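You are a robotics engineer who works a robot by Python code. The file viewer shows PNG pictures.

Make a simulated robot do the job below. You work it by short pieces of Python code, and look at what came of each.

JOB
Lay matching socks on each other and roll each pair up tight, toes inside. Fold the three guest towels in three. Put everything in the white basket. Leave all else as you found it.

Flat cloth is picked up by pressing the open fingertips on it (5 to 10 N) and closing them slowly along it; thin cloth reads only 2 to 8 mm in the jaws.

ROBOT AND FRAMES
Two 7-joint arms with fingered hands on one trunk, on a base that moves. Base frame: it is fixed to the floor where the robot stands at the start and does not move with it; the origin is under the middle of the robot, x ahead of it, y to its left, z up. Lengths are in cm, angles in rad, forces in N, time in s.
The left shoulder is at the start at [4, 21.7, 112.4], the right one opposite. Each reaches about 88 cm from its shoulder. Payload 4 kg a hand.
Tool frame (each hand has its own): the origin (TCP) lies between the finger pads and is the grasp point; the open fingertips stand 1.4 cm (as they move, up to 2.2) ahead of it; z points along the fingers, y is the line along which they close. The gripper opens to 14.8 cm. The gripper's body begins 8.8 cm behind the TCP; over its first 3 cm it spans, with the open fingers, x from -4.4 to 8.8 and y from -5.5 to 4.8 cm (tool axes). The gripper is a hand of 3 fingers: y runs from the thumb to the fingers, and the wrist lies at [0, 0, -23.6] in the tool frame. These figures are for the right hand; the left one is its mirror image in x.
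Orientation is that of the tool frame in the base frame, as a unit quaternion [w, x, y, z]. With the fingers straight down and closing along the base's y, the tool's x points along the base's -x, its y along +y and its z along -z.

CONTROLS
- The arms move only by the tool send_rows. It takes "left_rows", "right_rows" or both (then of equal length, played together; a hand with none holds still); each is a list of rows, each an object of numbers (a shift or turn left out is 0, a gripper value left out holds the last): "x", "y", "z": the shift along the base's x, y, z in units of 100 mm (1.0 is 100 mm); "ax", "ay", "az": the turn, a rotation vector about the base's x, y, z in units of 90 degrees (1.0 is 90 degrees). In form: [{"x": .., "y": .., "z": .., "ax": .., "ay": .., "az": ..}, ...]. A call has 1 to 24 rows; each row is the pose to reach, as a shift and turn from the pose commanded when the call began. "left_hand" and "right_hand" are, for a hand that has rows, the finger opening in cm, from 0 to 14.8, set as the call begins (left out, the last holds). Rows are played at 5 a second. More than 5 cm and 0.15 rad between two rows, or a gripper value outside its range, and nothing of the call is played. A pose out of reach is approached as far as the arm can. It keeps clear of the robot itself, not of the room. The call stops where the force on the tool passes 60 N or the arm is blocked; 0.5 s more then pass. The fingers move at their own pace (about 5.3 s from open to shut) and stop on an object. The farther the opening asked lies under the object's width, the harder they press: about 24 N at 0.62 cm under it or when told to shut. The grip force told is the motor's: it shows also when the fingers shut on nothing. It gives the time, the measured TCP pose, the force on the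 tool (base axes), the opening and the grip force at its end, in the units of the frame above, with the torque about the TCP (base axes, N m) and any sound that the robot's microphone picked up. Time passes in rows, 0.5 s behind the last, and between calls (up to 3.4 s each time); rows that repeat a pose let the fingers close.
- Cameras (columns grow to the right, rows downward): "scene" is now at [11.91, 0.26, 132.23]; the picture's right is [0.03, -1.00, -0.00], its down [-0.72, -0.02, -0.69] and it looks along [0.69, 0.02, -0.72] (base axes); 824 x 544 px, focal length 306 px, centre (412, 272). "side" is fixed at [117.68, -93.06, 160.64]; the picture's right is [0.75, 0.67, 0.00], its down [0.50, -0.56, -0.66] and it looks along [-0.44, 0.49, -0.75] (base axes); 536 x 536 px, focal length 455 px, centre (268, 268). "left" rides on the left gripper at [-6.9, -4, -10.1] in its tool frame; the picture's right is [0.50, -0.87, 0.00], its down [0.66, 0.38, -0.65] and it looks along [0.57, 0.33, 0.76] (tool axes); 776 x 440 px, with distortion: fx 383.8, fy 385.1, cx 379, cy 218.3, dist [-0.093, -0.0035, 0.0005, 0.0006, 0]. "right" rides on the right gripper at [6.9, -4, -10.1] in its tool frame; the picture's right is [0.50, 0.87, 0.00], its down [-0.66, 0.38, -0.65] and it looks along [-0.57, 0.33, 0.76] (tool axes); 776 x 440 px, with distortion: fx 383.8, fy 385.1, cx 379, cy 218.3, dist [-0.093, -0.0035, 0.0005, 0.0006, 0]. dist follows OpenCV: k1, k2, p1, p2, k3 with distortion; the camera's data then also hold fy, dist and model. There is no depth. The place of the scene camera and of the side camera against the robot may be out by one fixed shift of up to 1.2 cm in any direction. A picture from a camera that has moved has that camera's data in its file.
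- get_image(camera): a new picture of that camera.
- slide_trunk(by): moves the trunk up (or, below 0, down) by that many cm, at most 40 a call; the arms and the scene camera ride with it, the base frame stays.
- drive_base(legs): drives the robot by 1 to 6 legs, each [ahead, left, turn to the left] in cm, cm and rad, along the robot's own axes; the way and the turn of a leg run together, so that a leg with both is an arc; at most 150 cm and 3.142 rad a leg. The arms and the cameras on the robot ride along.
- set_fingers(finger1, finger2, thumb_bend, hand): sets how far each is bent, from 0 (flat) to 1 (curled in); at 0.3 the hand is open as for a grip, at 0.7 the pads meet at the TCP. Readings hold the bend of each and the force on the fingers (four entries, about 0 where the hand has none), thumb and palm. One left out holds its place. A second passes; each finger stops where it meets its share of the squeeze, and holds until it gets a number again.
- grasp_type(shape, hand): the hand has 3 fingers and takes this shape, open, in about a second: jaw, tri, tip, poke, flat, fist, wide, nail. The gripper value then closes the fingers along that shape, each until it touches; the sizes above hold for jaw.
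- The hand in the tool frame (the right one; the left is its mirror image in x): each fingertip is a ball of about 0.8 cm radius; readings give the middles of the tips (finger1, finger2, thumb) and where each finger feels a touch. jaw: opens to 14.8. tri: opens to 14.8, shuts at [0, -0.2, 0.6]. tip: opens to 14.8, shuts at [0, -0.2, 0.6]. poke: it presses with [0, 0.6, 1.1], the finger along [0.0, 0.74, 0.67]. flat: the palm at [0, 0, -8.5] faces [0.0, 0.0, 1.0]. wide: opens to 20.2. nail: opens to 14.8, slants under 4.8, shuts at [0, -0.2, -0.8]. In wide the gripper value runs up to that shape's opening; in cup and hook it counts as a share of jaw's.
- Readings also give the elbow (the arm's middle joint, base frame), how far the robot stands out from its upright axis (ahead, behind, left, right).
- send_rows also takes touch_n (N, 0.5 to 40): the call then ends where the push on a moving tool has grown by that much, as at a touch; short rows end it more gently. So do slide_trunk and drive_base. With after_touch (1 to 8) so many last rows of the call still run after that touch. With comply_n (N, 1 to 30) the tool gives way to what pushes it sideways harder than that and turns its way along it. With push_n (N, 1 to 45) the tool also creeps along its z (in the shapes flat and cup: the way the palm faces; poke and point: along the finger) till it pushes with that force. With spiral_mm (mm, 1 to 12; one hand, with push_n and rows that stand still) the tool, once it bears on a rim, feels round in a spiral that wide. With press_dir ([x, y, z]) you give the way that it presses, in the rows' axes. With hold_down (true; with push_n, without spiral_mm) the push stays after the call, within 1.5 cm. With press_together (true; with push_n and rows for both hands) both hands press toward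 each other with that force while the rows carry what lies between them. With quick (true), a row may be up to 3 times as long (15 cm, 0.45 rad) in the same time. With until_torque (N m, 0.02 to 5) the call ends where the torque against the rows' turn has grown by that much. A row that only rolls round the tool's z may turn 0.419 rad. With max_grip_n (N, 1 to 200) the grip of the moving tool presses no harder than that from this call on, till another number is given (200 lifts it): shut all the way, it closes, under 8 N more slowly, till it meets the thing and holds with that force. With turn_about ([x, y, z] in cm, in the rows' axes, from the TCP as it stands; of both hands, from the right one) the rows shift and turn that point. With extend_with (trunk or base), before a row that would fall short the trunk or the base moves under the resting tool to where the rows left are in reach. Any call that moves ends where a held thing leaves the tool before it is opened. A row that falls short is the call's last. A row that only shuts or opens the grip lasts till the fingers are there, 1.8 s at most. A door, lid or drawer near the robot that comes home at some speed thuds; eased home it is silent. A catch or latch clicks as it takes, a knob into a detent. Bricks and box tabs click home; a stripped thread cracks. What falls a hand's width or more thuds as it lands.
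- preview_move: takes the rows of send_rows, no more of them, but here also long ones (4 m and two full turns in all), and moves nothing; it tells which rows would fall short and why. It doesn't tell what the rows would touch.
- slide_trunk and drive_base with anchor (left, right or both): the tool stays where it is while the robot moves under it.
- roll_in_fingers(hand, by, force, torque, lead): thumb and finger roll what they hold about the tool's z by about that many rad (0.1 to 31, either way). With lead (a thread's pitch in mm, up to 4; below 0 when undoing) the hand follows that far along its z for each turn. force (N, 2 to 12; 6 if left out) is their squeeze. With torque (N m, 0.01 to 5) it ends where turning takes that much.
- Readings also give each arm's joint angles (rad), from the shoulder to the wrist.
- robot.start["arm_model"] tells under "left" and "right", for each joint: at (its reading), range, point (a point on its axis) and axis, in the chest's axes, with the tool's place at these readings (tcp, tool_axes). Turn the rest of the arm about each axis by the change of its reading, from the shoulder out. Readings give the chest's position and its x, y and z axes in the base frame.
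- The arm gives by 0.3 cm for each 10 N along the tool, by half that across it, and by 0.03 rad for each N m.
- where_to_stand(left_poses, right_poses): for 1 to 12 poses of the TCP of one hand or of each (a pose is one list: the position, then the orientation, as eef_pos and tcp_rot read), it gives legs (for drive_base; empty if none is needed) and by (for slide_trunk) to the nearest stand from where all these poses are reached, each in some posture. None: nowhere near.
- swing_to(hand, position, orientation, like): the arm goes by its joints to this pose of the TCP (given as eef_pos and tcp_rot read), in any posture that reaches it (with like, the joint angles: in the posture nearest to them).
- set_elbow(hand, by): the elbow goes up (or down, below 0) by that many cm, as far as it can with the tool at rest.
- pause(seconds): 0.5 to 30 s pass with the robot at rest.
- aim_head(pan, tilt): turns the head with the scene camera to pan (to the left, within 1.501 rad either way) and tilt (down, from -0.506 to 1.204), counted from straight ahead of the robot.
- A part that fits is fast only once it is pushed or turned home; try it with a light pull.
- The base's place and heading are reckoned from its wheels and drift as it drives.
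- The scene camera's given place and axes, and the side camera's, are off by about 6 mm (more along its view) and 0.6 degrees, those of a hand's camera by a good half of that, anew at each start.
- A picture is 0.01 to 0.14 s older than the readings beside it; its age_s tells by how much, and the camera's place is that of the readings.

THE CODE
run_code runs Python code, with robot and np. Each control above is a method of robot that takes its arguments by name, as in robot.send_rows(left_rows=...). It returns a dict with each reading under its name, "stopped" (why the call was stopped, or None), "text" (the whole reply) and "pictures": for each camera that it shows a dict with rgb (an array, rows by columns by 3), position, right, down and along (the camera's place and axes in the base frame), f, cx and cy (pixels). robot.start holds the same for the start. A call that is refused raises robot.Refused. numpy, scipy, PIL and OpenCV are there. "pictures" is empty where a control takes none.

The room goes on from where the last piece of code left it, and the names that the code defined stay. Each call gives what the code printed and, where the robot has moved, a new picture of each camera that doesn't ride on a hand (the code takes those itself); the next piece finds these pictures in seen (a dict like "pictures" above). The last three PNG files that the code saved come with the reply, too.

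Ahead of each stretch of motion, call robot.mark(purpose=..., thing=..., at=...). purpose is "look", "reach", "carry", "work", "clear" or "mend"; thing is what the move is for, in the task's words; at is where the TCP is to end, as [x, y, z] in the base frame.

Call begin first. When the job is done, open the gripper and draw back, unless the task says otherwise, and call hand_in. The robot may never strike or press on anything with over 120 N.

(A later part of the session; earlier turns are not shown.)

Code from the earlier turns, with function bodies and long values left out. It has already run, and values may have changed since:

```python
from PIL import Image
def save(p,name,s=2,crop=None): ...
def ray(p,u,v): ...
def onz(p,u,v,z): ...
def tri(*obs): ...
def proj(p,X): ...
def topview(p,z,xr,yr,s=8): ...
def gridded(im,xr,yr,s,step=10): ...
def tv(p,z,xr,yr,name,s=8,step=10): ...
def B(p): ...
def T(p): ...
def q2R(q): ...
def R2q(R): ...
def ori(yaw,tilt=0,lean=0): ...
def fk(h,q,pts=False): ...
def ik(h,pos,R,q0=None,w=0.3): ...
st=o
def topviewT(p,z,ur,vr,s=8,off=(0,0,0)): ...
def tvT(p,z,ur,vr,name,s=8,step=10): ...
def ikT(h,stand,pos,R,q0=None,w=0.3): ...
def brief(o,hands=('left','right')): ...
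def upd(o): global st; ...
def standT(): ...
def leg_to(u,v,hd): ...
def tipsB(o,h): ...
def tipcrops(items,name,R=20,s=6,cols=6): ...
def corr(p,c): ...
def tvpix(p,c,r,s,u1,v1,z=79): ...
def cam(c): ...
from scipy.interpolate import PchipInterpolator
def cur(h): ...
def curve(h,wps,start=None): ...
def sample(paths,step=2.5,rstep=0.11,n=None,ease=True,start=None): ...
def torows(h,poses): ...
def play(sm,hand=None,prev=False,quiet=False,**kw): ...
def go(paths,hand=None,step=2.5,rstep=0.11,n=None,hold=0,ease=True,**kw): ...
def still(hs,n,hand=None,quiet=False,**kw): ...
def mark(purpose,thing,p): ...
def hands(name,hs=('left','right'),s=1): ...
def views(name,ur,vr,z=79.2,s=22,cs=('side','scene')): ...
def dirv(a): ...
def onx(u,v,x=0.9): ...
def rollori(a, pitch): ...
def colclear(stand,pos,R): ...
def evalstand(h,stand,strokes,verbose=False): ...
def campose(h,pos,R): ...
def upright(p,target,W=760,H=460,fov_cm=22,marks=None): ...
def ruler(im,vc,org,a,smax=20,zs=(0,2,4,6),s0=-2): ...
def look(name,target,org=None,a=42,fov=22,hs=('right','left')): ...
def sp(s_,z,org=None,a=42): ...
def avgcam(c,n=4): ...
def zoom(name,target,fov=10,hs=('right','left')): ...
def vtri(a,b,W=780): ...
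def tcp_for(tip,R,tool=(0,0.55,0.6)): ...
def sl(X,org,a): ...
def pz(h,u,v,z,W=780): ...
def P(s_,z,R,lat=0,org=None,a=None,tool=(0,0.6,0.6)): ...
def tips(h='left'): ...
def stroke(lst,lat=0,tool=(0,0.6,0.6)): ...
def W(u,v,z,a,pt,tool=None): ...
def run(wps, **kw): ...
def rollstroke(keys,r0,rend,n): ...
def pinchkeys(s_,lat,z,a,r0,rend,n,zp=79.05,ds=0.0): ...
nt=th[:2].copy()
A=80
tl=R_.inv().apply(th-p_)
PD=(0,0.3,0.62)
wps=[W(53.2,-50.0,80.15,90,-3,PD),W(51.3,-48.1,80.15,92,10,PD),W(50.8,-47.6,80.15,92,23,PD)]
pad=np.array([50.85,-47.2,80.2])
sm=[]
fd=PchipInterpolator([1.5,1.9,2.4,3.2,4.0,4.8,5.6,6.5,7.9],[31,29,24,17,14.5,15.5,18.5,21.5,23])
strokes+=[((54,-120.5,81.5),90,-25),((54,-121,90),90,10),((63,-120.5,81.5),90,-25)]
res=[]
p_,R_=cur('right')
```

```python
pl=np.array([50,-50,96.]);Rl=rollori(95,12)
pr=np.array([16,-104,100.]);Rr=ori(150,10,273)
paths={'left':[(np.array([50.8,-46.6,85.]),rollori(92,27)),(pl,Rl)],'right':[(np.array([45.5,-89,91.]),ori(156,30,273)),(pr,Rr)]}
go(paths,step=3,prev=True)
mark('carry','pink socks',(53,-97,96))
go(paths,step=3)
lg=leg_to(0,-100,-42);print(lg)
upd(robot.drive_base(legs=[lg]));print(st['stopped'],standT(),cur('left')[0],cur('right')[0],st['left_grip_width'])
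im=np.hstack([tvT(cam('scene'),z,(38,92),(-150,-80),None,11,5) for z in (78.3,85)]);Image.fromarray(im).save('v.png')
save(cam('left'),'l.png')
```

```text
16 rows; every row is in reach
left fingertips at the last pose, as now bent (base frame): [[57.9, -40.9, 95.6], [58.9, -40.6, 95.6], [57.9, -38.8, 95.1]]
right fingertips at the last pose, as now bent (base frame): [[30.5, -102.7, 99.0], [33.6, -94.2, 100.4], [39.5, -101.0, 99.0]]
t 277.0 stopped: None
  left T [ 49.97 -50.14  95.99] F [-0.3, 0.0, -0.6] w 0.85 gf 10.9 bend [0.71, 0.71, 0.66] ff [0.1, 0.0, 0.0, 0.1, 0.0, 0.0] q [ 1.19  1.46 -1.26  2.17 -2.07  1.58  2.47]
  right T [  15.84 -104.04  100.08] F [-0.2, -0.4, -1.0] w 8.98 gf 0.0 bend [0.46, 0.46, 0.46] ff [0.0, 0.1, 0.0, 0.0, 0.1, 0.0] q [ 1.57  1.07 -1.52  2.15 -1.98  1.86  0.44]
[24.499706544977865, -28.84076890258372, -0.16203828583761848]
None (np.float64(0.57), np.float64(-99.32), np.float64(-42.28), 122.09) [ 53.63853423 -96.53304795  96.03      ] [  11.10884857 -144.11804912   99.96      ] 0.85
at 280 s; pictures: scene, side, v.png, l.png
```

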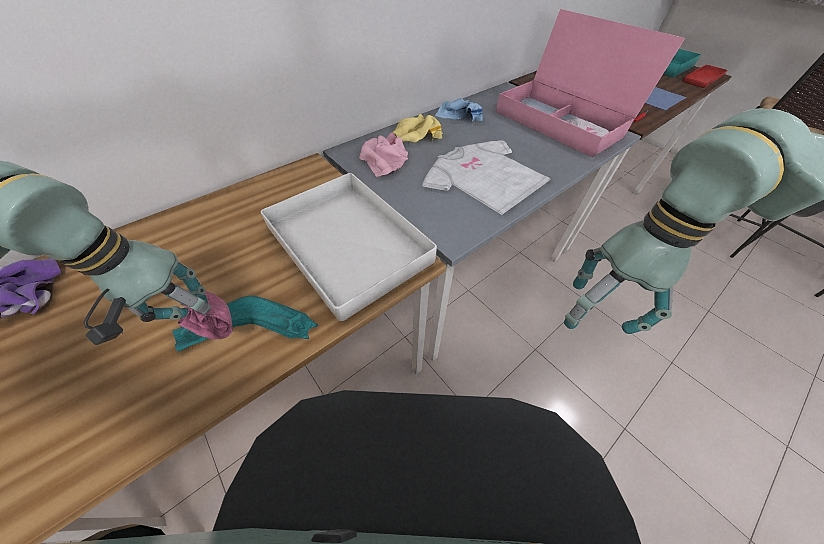

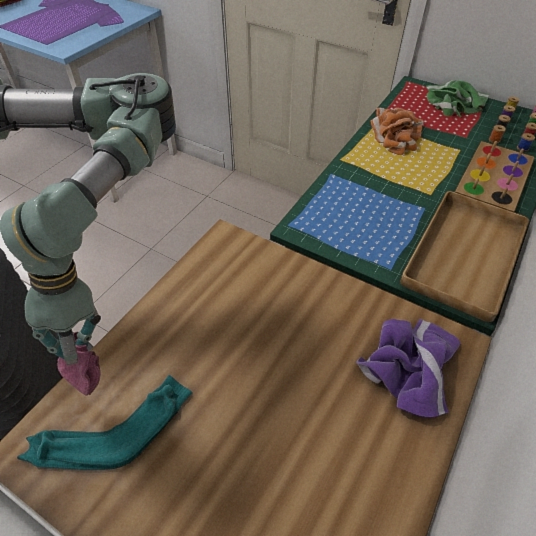

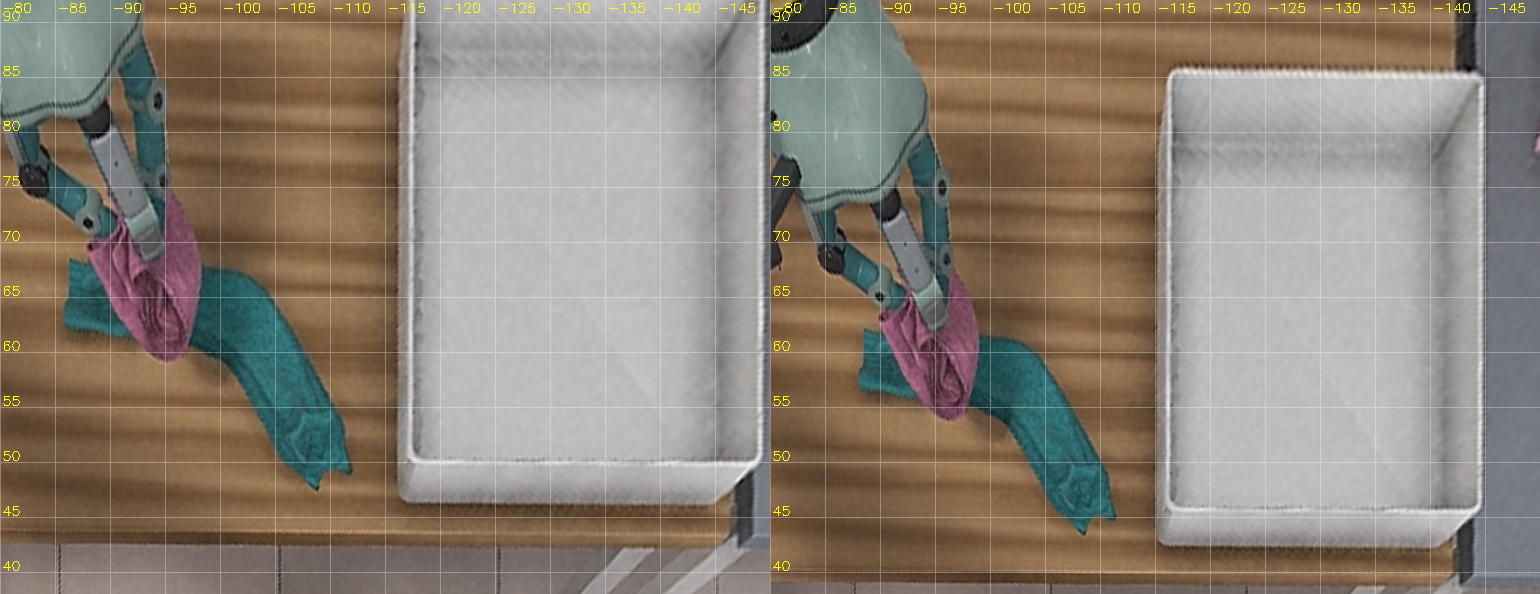

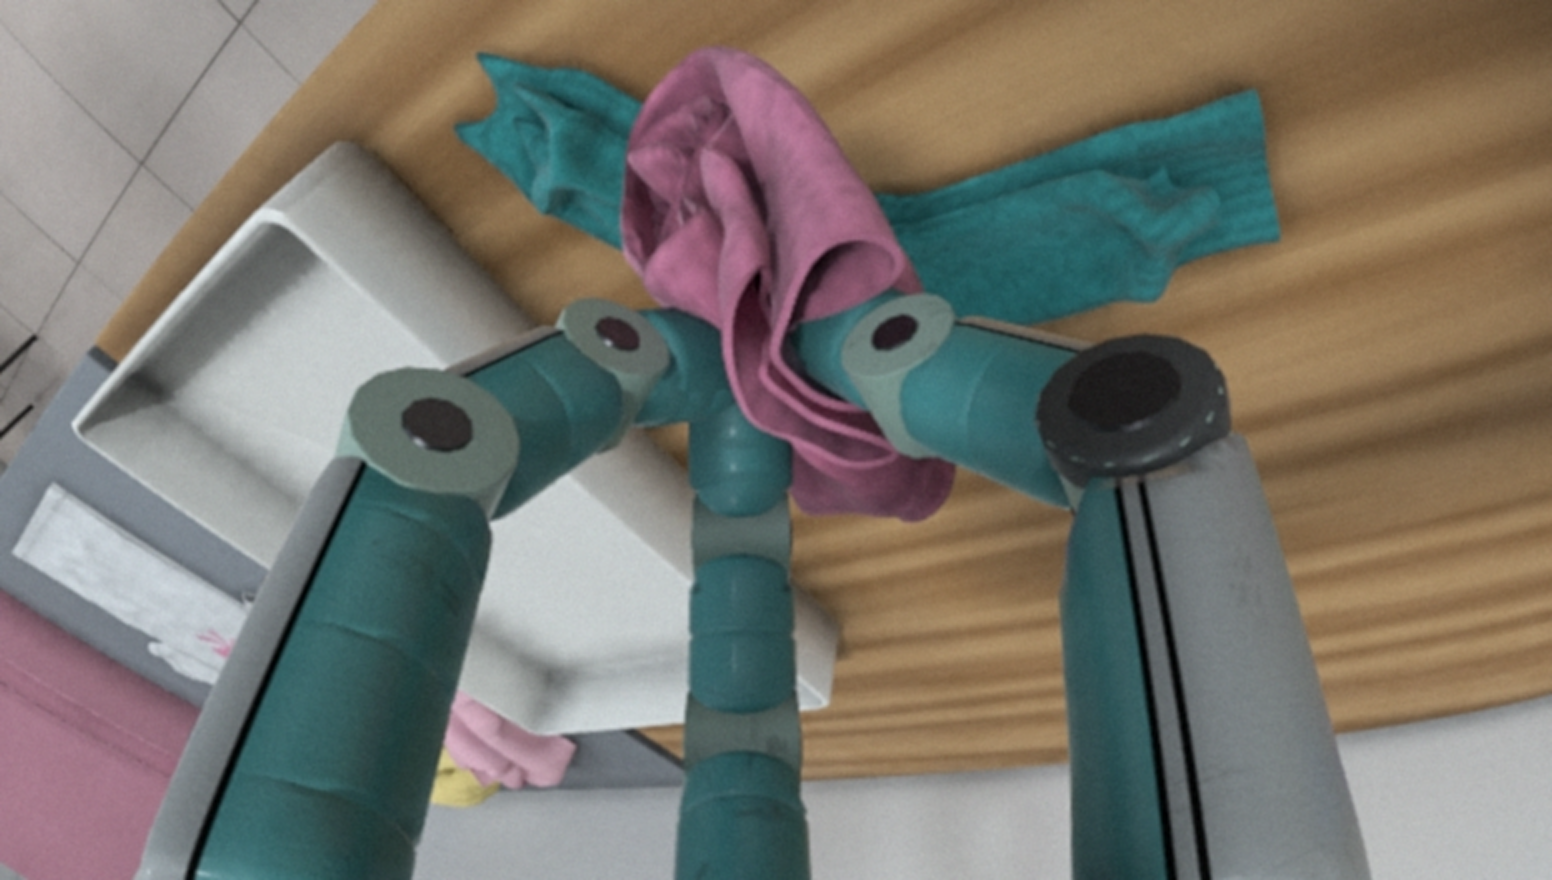

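```python
PN=(0,-0.7,0.6)
wps=[W(54.3,-112,95.6,88,5,PN),W(54.5,-124.3,91.5,90,0,PN),W(54.5,-125.3,85.4,91,-2,PN),W(54.5,-123.4,83.0,91,-10,PN),W(54.5,-120.9,81.3,91,-19,PN)]
smA=sample({'left':wps[:3]},2.6,0.11);smB=sample({'left':wps[3:]},0.8,0.1,start={'left':wps[2]})
sm=smA['left'][:-1]+[wps[2]]+smB['left']
r=play({'left':sm},prev=True)
if 'every row is in reach' in r['text']:
    mark('carry','pink socks',wps[-1][0])
    play({'left':sm})
    print(T(tipsB(st,'left')))
    im=np.hstack([tvT(cam('scene'),z,(42,68),(-134,-108),None,26,5) for z in (80,84.5)]);Image.fromarray(im).save('v.png')
    zoom('z.png',(54.5,-121,80.5),fov=18,hs=('left',))
```

```text
26 rows; every row is in reach
left fingertips at the last pose, as now bent (base frame): [[75.4, -110.1, 81.0], [76.3, -109.8, 81.0], [75.4, -107.9, 81.6]]
t 287.2 stopped: None
  left T [  54.48 -121.73   81.69] F [-0.3, -0.8, 0.7] w 0.82 gf 11.1 bend [0.71, 0.71, 0.66] ff [0.0, 0.0, 0.0, 0.0, 0.1, 0.0] q [ 1.29  0.32 -1.64  1.04 -2.41  2.    2.42]
[[  53.92883475 -121.91117972   81.09278342]
 [  54.99869098 -121.90551659   81.0321568 ]
 [  54.48654076 -119.88427303   81.52730995]]
at 288 s; pictures: scene, side, v.png, z.png
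```

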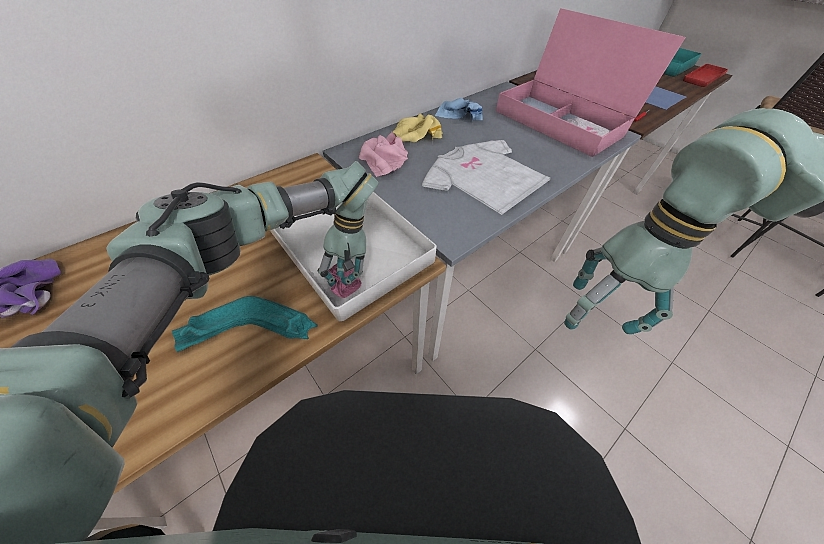

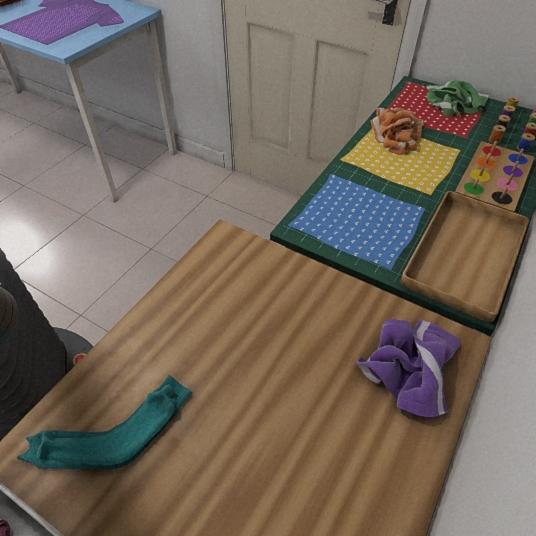

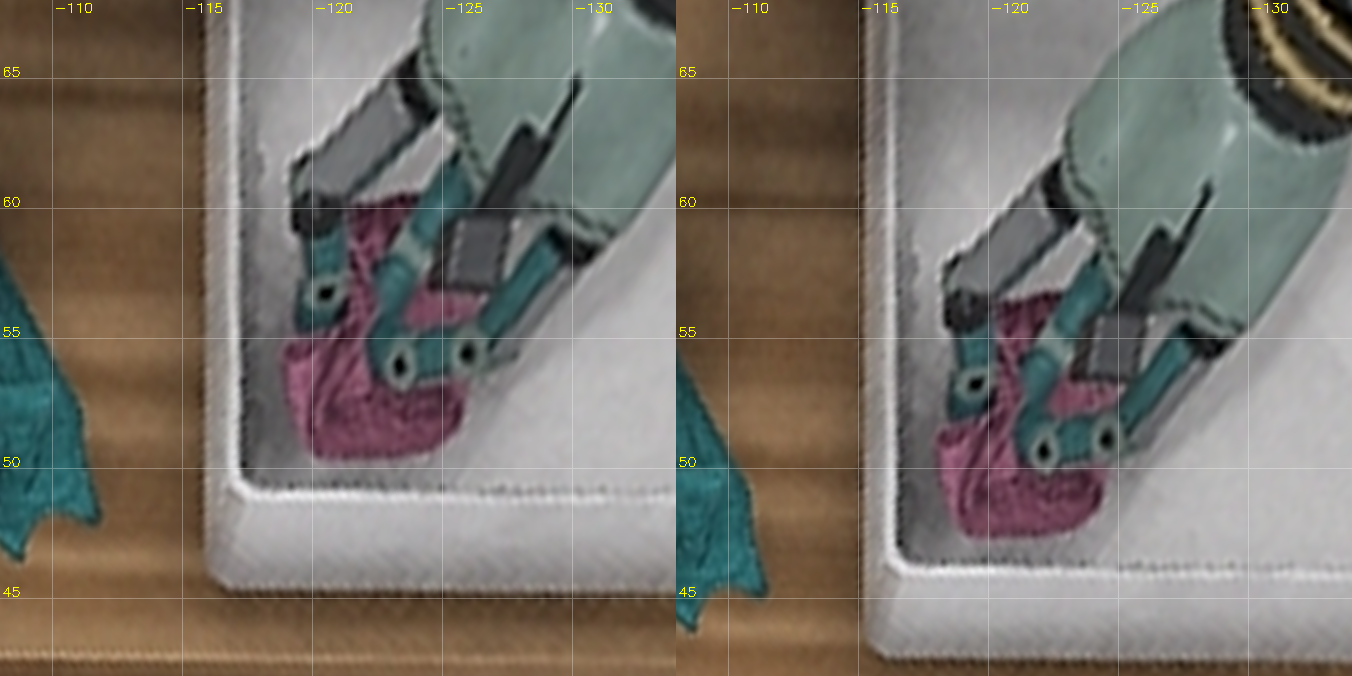

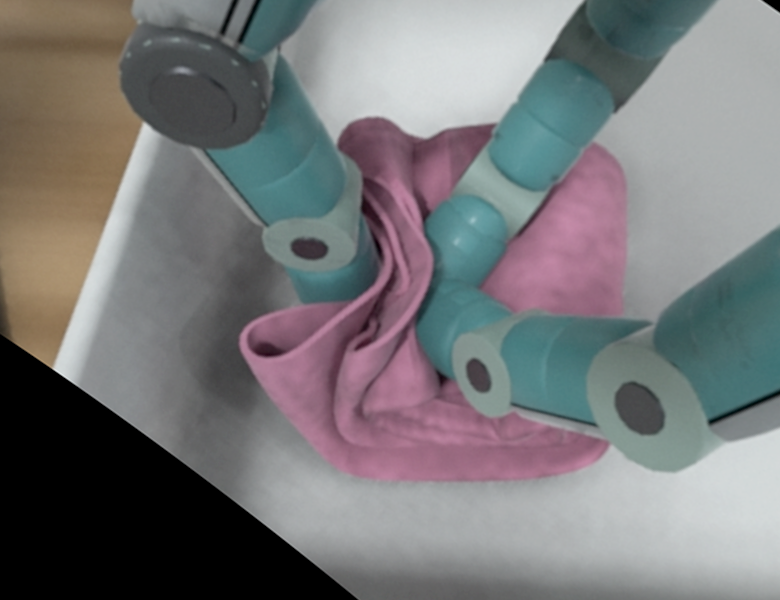

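```python
mark('carry','pink socks',(54.5,-120.5,81.5))
go({'left':[W(54.5,-119.7,81.1,91,-21,PN)]},n=3)
p_,R_=cur('left')
Rt=rollori(10,-4);pt_=tcp_for((51.3,-108.2,86.5),Rt,(0,-6.0,0.6))
mark('clear','pink socks',p_+[0,-1,10])
sm=[(p_+np.array([0,-0.13*k,0.06*k*k/2]),R_) for k in range(1,7)]
sm+=sample({'left':[(p_+[0,-1.2,4.5],R_),(p_+[-0.5,-0.5,10],rollori(85,-15))]},1.3,start={'left':sm[-1]})['left']
o=play({'left':sm},hand={'left':4.2})
if o['stopped'] and 'held thing' in o['stopped']:
    k=int(o['stopped'].split('row ')[1].split()[0]);play({'left':sm[k-1:]})
zoom('z.png',(54.5,-121,80.5),fov=18,hs=('left',))
im=np.hstack([tvT(cam(c),80,(42,68),(-134,-108),None,26,5) for c in ('scene','left')]);Image.fromarray(im).save('v.png')
```

```text
t 289.4 stopped: None
  left T [  54.52 -120.64   81.41] F [0.1, -0.9, 1.2] w 0.82 gf 11.0 bend [0.71, 0.71, 0.66] ff [0.1, 0.0, 0.1, 0.1, 0.1, 0.1] q [ 1.29  0.32 -1.66  1.04 -2.41  2.02  2.41]
t 293.0 stopped: None
  left T [  54.04 -121.08   91.38] F [-0.5, -0.2, -0.9] w 4.01 gf 0.1 bend [0.59, 0.59, 0.59] ff [0.0, 0.0, 0.0, 0.1, 0.0, 0.0] q [ 1.46  0.45 -1.63  1.34 -2.37  2.1   2.4 ]
at 293 s; pictures: scene, side, z.png, v.png
```

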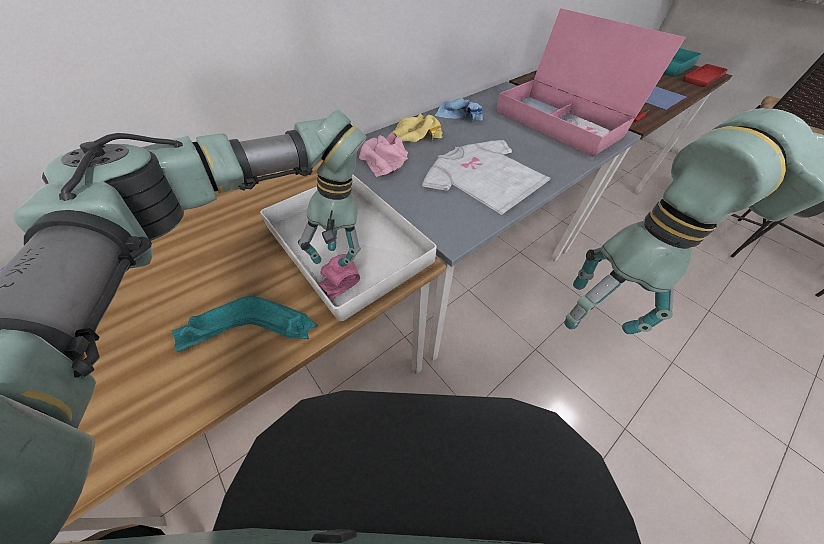

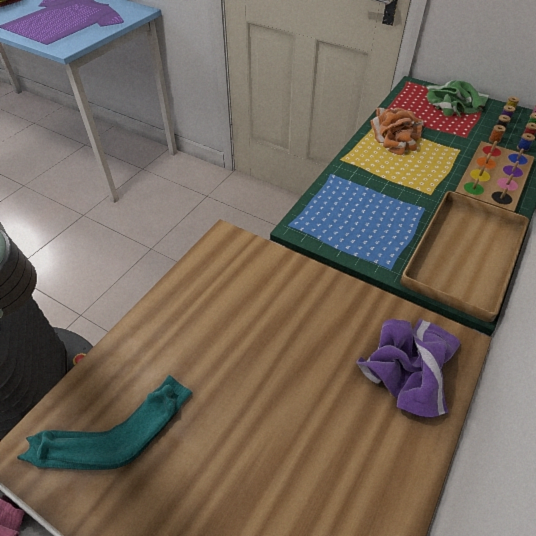

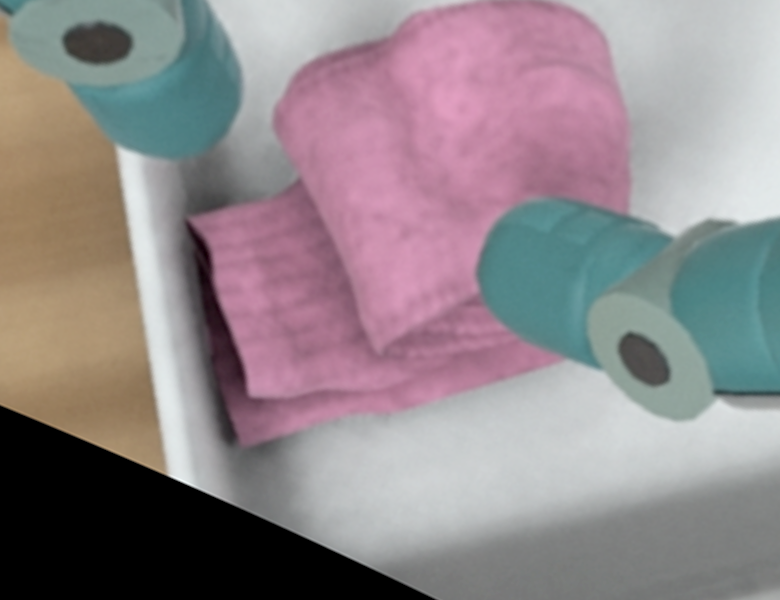

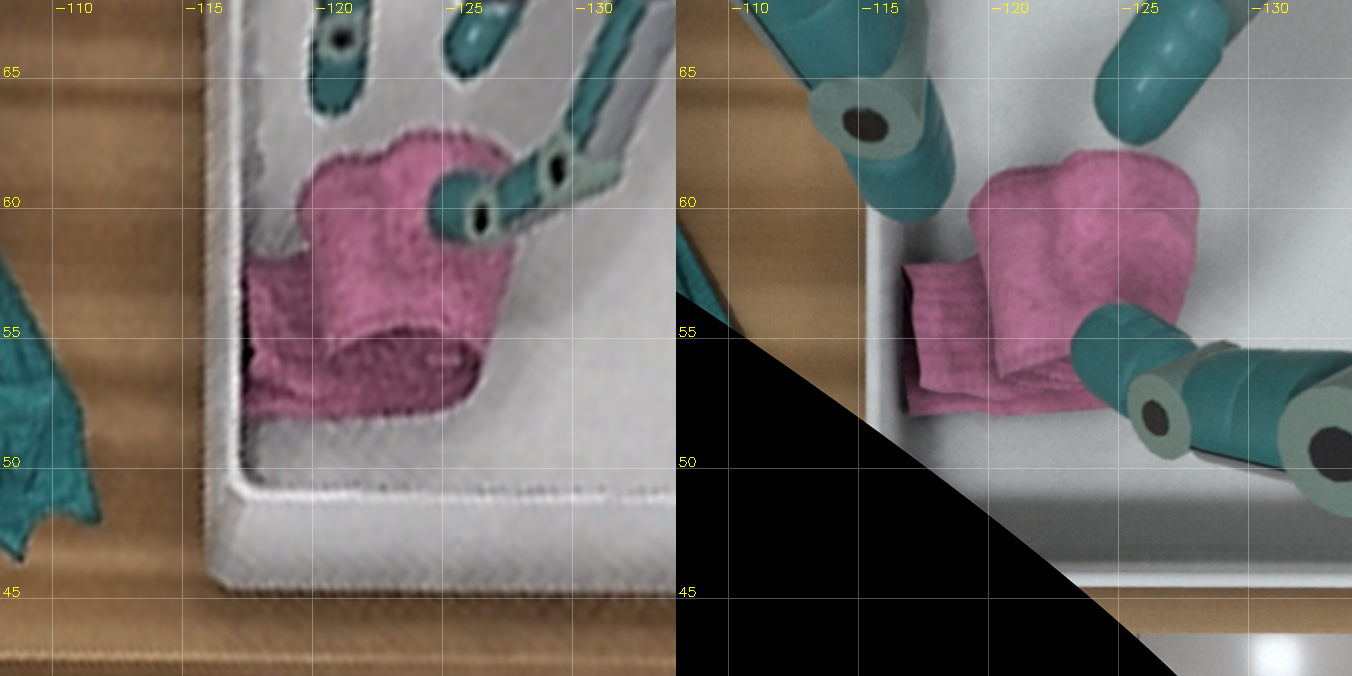

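```python
Rt=rollori(12,-4);pt_=tcp_for((52,-108.0,87.0),Rt,(0,-6.6,0.6))
wps=[(np.array([50,-114,91.5]),rollori(48,-9)),(pt_,Rt)]
go({'left':wps},step=2,rstep=0.14,prev=True)
mark('reach','teal socks',pt_)
go({'left':wps},step=2,rstep=0.14,hand={'left':7})
upd(robot.set_fingers(finger1=0.68,finger2=0.68,thumb_bend=0.385,hand='left'))
print(T(tipsB(st,'left')))
zoom('z.png',(52,-108,79),fov=16,hs=('left',))
im=np.hstack([tvT(cam(c),79,(40,70),(-118,-92),None,22,5) for c in ('side','scene','left')]);Image.fromarray(im).save('v.png')
```

```text
11 rows; every row is in reach
left fingertips at the last pose, as now bent (base frame): [[62.5, -97.4, 86.4], [64.3, -102.1, 86.4], [67.4, -98.1, 86.7]]
t 295.7 stopped: None
  left T [  45.5  -109.29   87.16] F [-0.4, 0.0, -0.2] w 6.94 gf 0.2 bend [0.51, 0.51, 0.52] ff [0.0, 0.1, 0.0, 0.1, 0.1, 0.0] q [ 1.39  0.86 -1.74  2.16 -2.43  1.72  1.77]
[[  43.6083325  -106.98645318   86.15059933]
 [  44.60237387 -112.14268725   86.18569772]
 [  52.18099174 -107.85938293   86.97661824]]
at 297 s; pictures: scene, side, z.png, v.png
```

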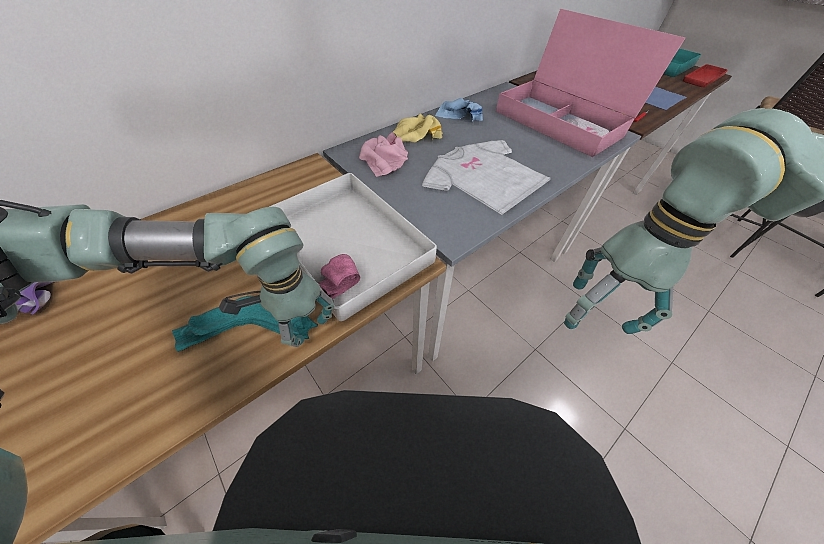

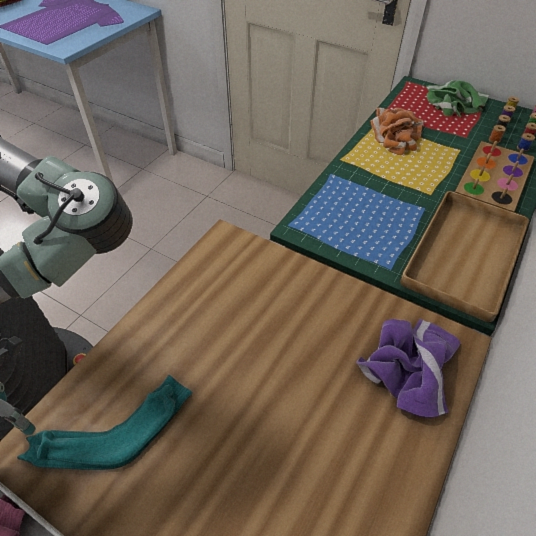

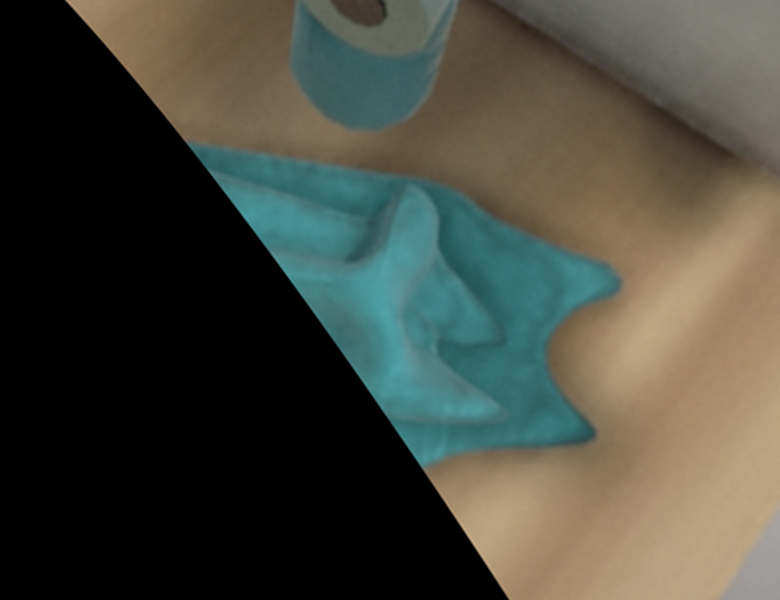

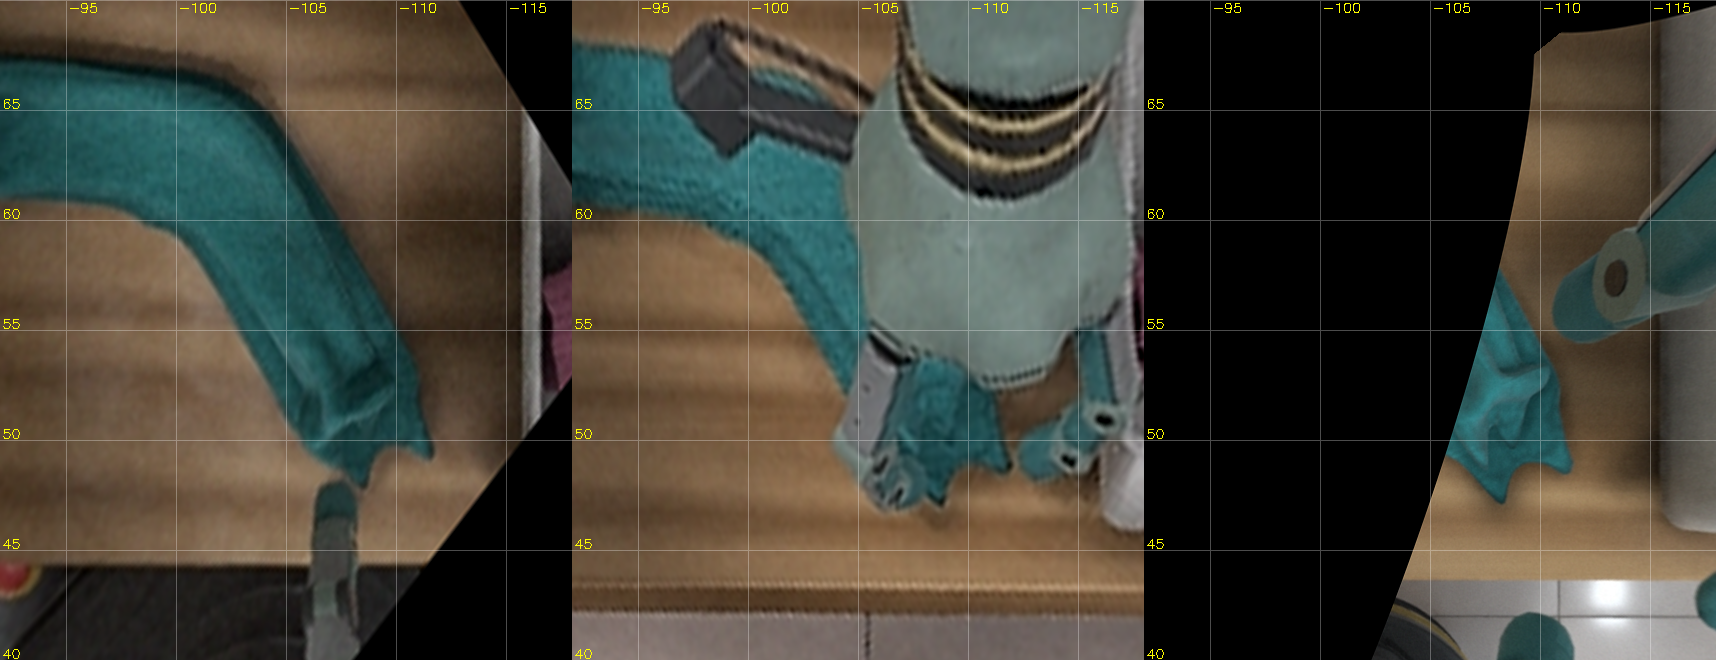

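```python
TH_=(0,-6.65,0.6)
def Wt(u,v,z,a,pt,r_=6.65): return W(u,v,z,a,pt,(0,-r_,0.6))
wpsD=[Wt(49.4,-106.4,79.45,14,-2),Wt(46.8,-105.6,79.45,18,-12),Wt(45.6,-105.3,79.45,20,-26)]
r=go({'left':[Wt(52.6,-107.3,79.4,12,-2)]+wpsD},step=0.8,prev=True)
if 'every row is in reach' in r['text']:
    mark('reach','teal socks',Wt(52.6,-107.3,79.4,12,-2)[0])
    go({'left':[Wt(52.6,-107.3,81.8,12,-2)]},step=1.2)
    go({'left':[Wt(52.6,-107.3,79.3,12,-2)]},step=0.45,ease=False,touch_n=3)
    print(T(tipsB(st,'left')))
    zoom('z.png',(51,-108,79),fov=16,hs=('left',))
```

```text
21 rows; every row is in reach
left fingertips at the last pose, as now bent (base frame): [[56.5, -96.7, 75.6], [59.1, -101.2, 75.6], [64.2, -95.2, 79.5]]
t 298.9 stopped: None
  left T [  46.09 -108.68   82.19] F [0.1, -0.4, 0.0] w 6.09 gf 0.0 bend [0.68, 0.68, 0.39] ff [0.1, 0.0, 0.0, 0.0, 0.0, 0.0] q [ 1.28  0.87 -1.77  2.07 -2.44  1.57  1.76]
t 300.6 stopped: None
  left T [  46.07 -108.72   79.64] F [-0.6, -0.5, 0.2] w 6.09 gf 0.0 bend [0.68, 0.68, 0.39] ff [0.0, 0.0, 0.0, 0.1, 0.1, 0.0] q [ 1.23  0.86 -1.77  2.03 -2.48  1.53  1.77]
[[  45.38735627 -107.89492825   79.09143247]
 [  45.68960942 -109.79356505   79.01006086]
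 [  52.99708341 -107.24597922   79.24314934]]
at 301 s; pictures: scene, side, z.png
```

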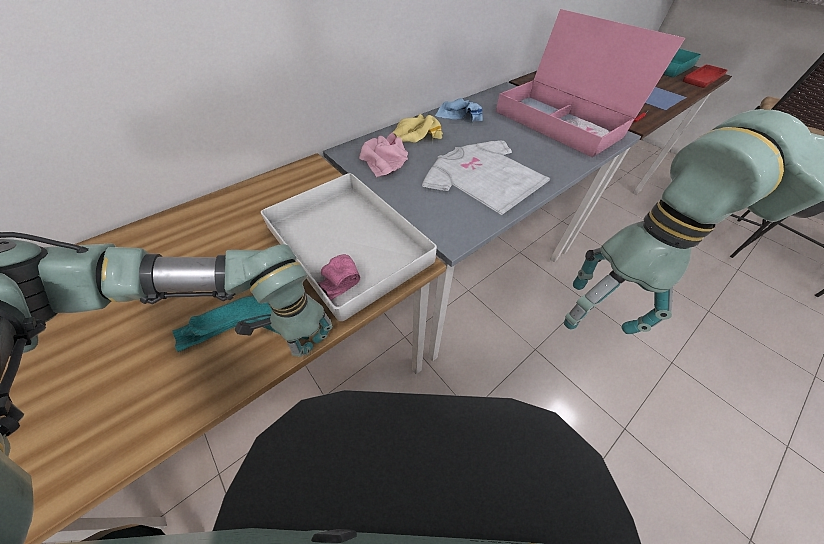

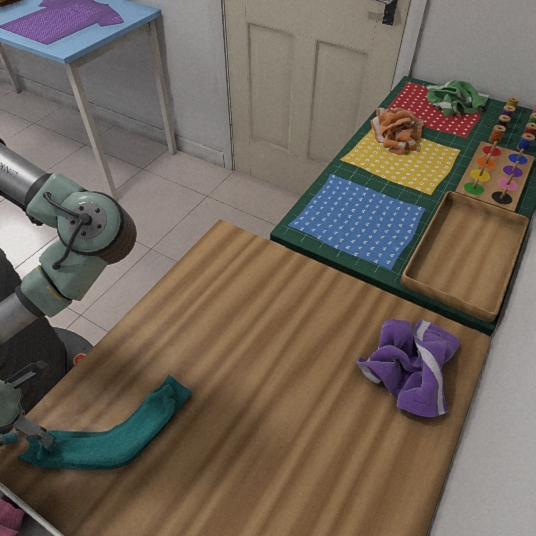

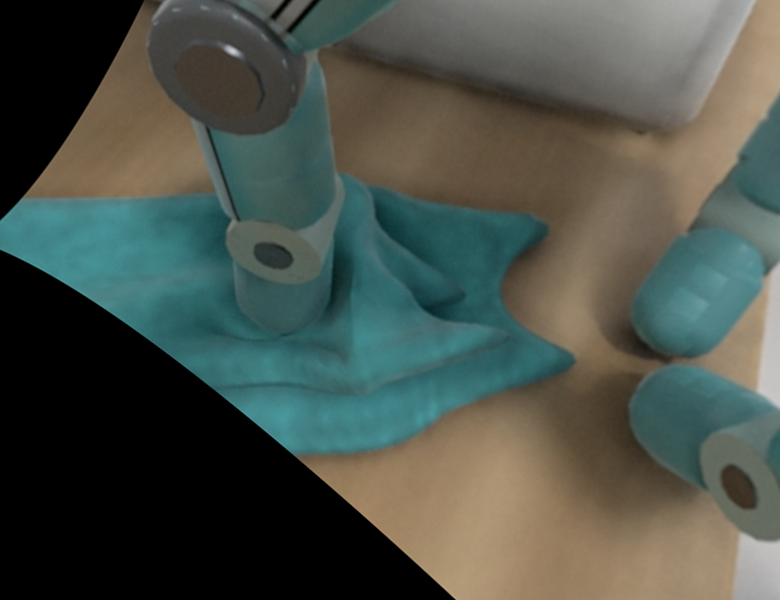

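```python
wpsD=[Wt(52.9,-107.25,79.0,12,1,7.05),Wt(49.6,-106.4,79.0,14,1,7.05),Wt(47.0,-105.6,79.0,18,-10,7.05),Wt(45.8,-105.3,79.0,20,-23,7.05)]
mark('work','teal socks',wpsD[-1][0])
go({'left':wpsD},step=0.6,rstep=0.07)
print(T(tipsB(st,'left')))
zoom('z.png',(44,-106,78.5),fov=16,hs=('left',))
im=np.hstack([tvT(cam(c),78.8,(34,72),(-116,-80),None,15,5) for c in ('side','scene','left')]);Image.fromarray(im).save('v.png')
```

```text
t 304.4 stopped: None
  left T [  39.49 -107.64   76.85] F [-0.3, -0.2, 1.9] w 6.26 gf 0.0 bend [0.68, 0.68, 0.39] ff [0.1, 0.0, 0.0, 0.1, 0.0, 0.1] q [ 1.33  0.45 -2.22  2.18 -2.87  1.85  2.46]
[[  38.91481497 -106.84147459   76.1581063 ]
 [  39.50798031 -108.66857402   76.04557831]
 [  45.78875553 -105.36636529   79.16901874]]
at 304 s; pictures: scene, side, z.png, v.png
```

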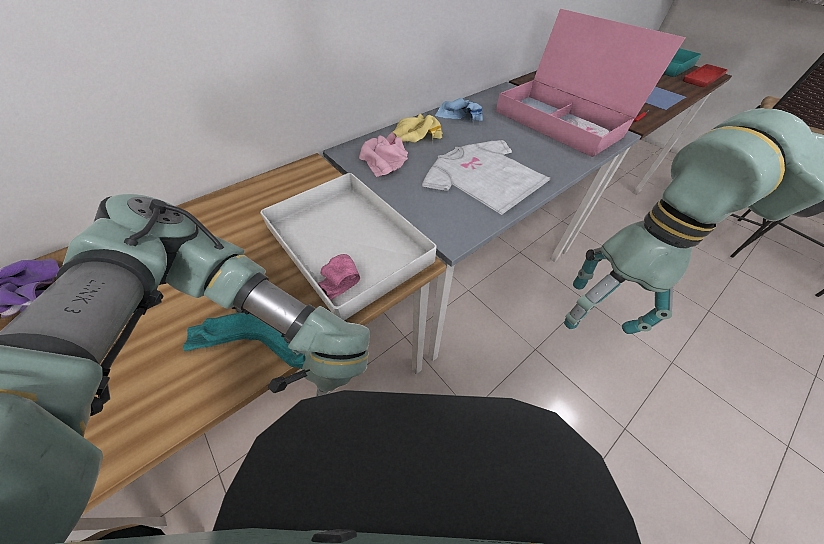

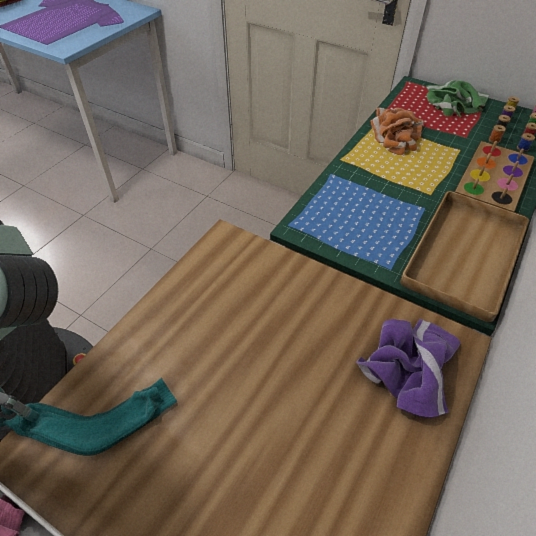

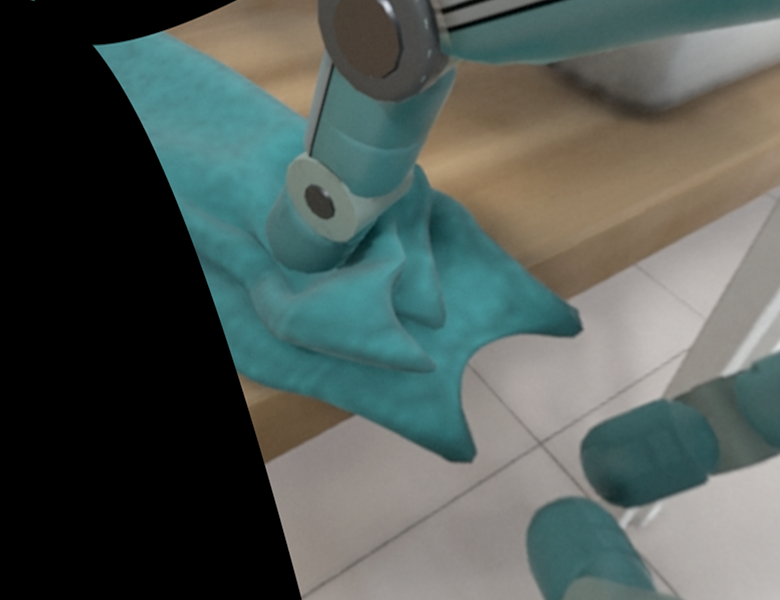

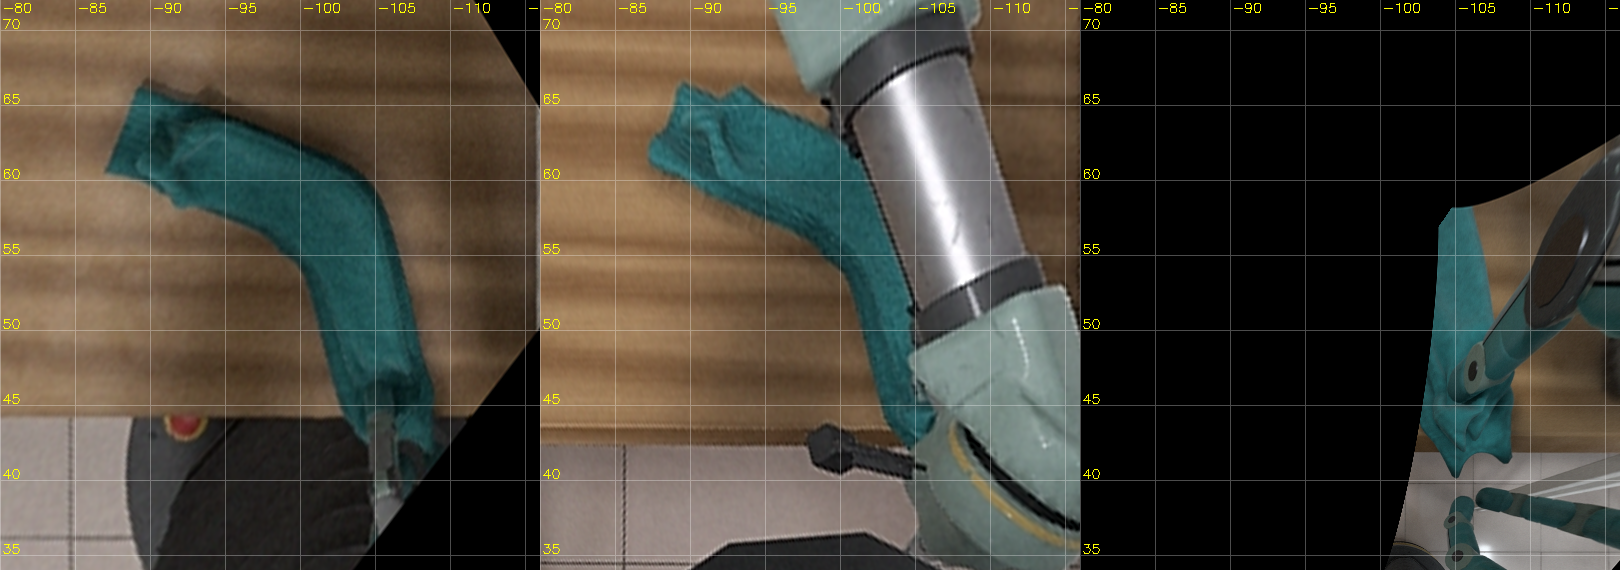

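```python
fd=PchipInterpolator([1.5,1.7,2.2,3.0,3.8,4.6,5.5,6.5,7.6],[12,10,6,2,-2,-10,-18,-22,-23])
sm=[]
for k in range(1,24):
    r_=max(1.15,7.05-0.28*k);sm.append(Wt(45.8,-105.35,79.03,20-2*k/23,float(fd(r_+0.5)),r_))
mark('work','teal socks',sm[-1][0])
play({'left':sm},hand={'left':0.3},max_grip_n=11)
print(T(tipsB(st,'left')))
zoom('z.png',(45,-105.5,79.5),fov=12,hs=('left',))
im=np.hstack([tvT(cam(c),78.8,(34,72),(-116,-80),None,15,5) for c in ('side','scene')]);Image.fromarray(im).save('v.png')
```

```text
t 309.4 stopped: None
  left T [  44.9  -105.63   79.96] F [-0.1, -0.7, 3.0] w 0.75 gf 10.9 bend [0.7, 0.71, 0.67] ff [0.0, 0.1, 0.1, 0.0, 0.0, 0.1] q [ 1.37  0.97 -1.97  2.01 -2.11  1.19  1.79]
[[  44.04603561 -105.31310768   79.59144609]
 [  44.37219886 -106.37427528   79.64658995]
 [  45.95785918 -105.41290189   79.29467724]]
at 310 s; pictures: scene, side, z.png, v.png
```

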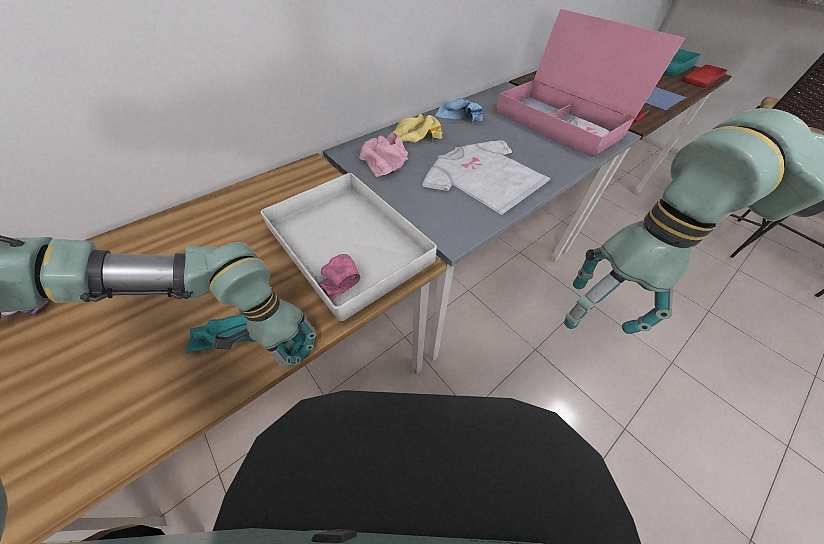

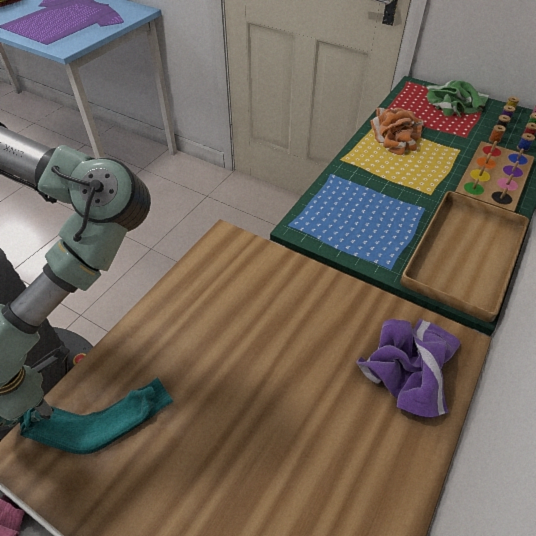

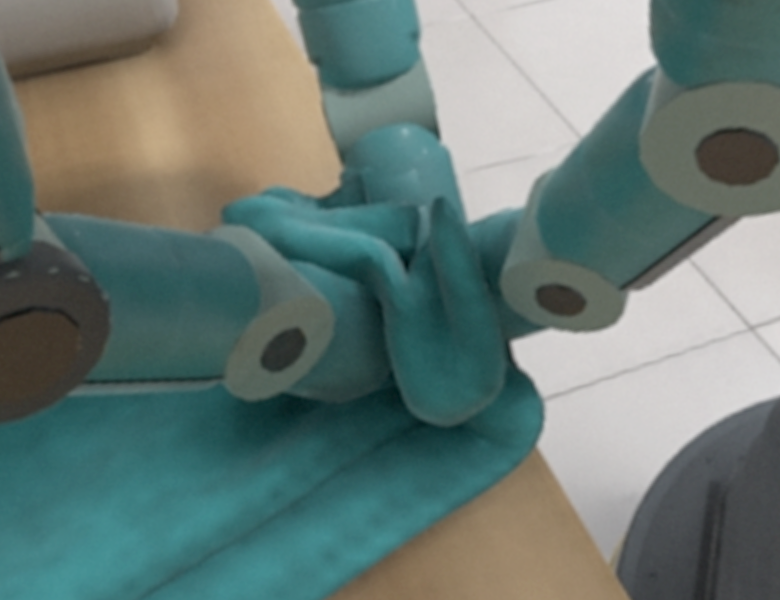

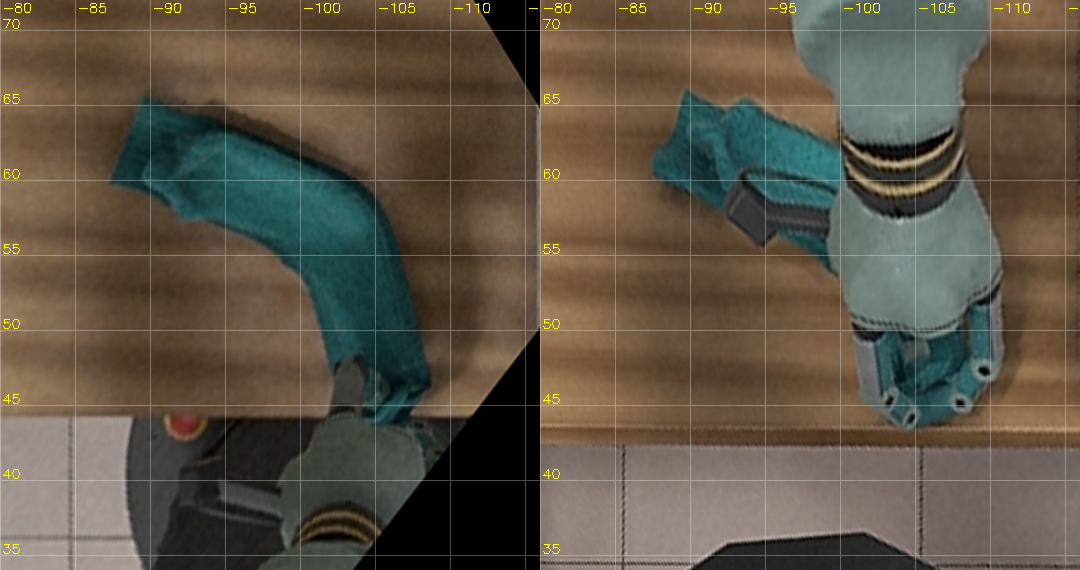

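```python
def flip(keys,Adir,n):
    global nt,A,tl
    th=T(tipsB(st,'left'))[2];nt=th[:2].copy();A=Adir
    p_,R_=cur('left');tl=R_.inv().apply(th-p_)
    keys=[(0,0,0,th[2])+tuple(keys[0])]+keys[1:]
    sm=rollstroke(keys,-tl[1],-tl[1],n)
    mark('work',THING,sm[-1][0])
    play({'left':sm});print(T(tipsB(st,'left')).round(2))
def pressout(a,zs,fw=0.0,bend=0.62,a2=None):
    tp=T(tipsB(st,'left'));c=(tp[0]+tp[1])/2;a2=a if a2 is None else a2
    upd(robot.set_fingers(thumb_bend=bend,hand='left'))
    d=dirv(a);z0=c[2]
    wps=[W(c[0]+d[0]*fw*f,c[1]+d[1]*fw*f,z0+(zs-z0)*g,a+(a2-a)*f,pt,(0,0.1,0.62)) for f,g,pt in ((0.2,0.1,38),(0.6,0.45,16),(0.9,0.75,-4),(1,1,-18))]
    mark('work',THING,wps[-1][0])
    run(wps,step=0.7);print(T(tipsB(st,'left')).round(2))
THING='teal socks'
flip([(12,18),(4,0.0,0,81.0,28,17),(8,1.2,0,81.9,42,16),(12,3.3,0,81.5,50,16),(15,4.8,0,80.7,51,16)],16,15)
zoom('z.png',(49,-104.5,79.5),fov=14,hs=('left',))
im=np.hstack([tvT(cam(c),79.3,(38,70),(-114,-82),None,18,5) for c in ('side','scene')]);Image.fromarray(im).save('v.png')
```

```text
t 313.7 stopped: None
  left T [  50.33 -104.09   81.8 ] F [-0.1, -0.5, -1.1] w 0.75 gf 10.6 bend [0.7, 0.7, 0.67] ff [0.0, 0.1, 0.0, 0.0, 0.0, 0.1] q [ 1.19  0.92 -1.82  1.17 -1.22  1.67  0.44]
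[[  49.42 -103.75   81.98]
 [  49.75 -104.81   82.04]
 [  50.73 -104.1    80.59]]
at 314 s; pictures: scene, side, z.png, v.png
```

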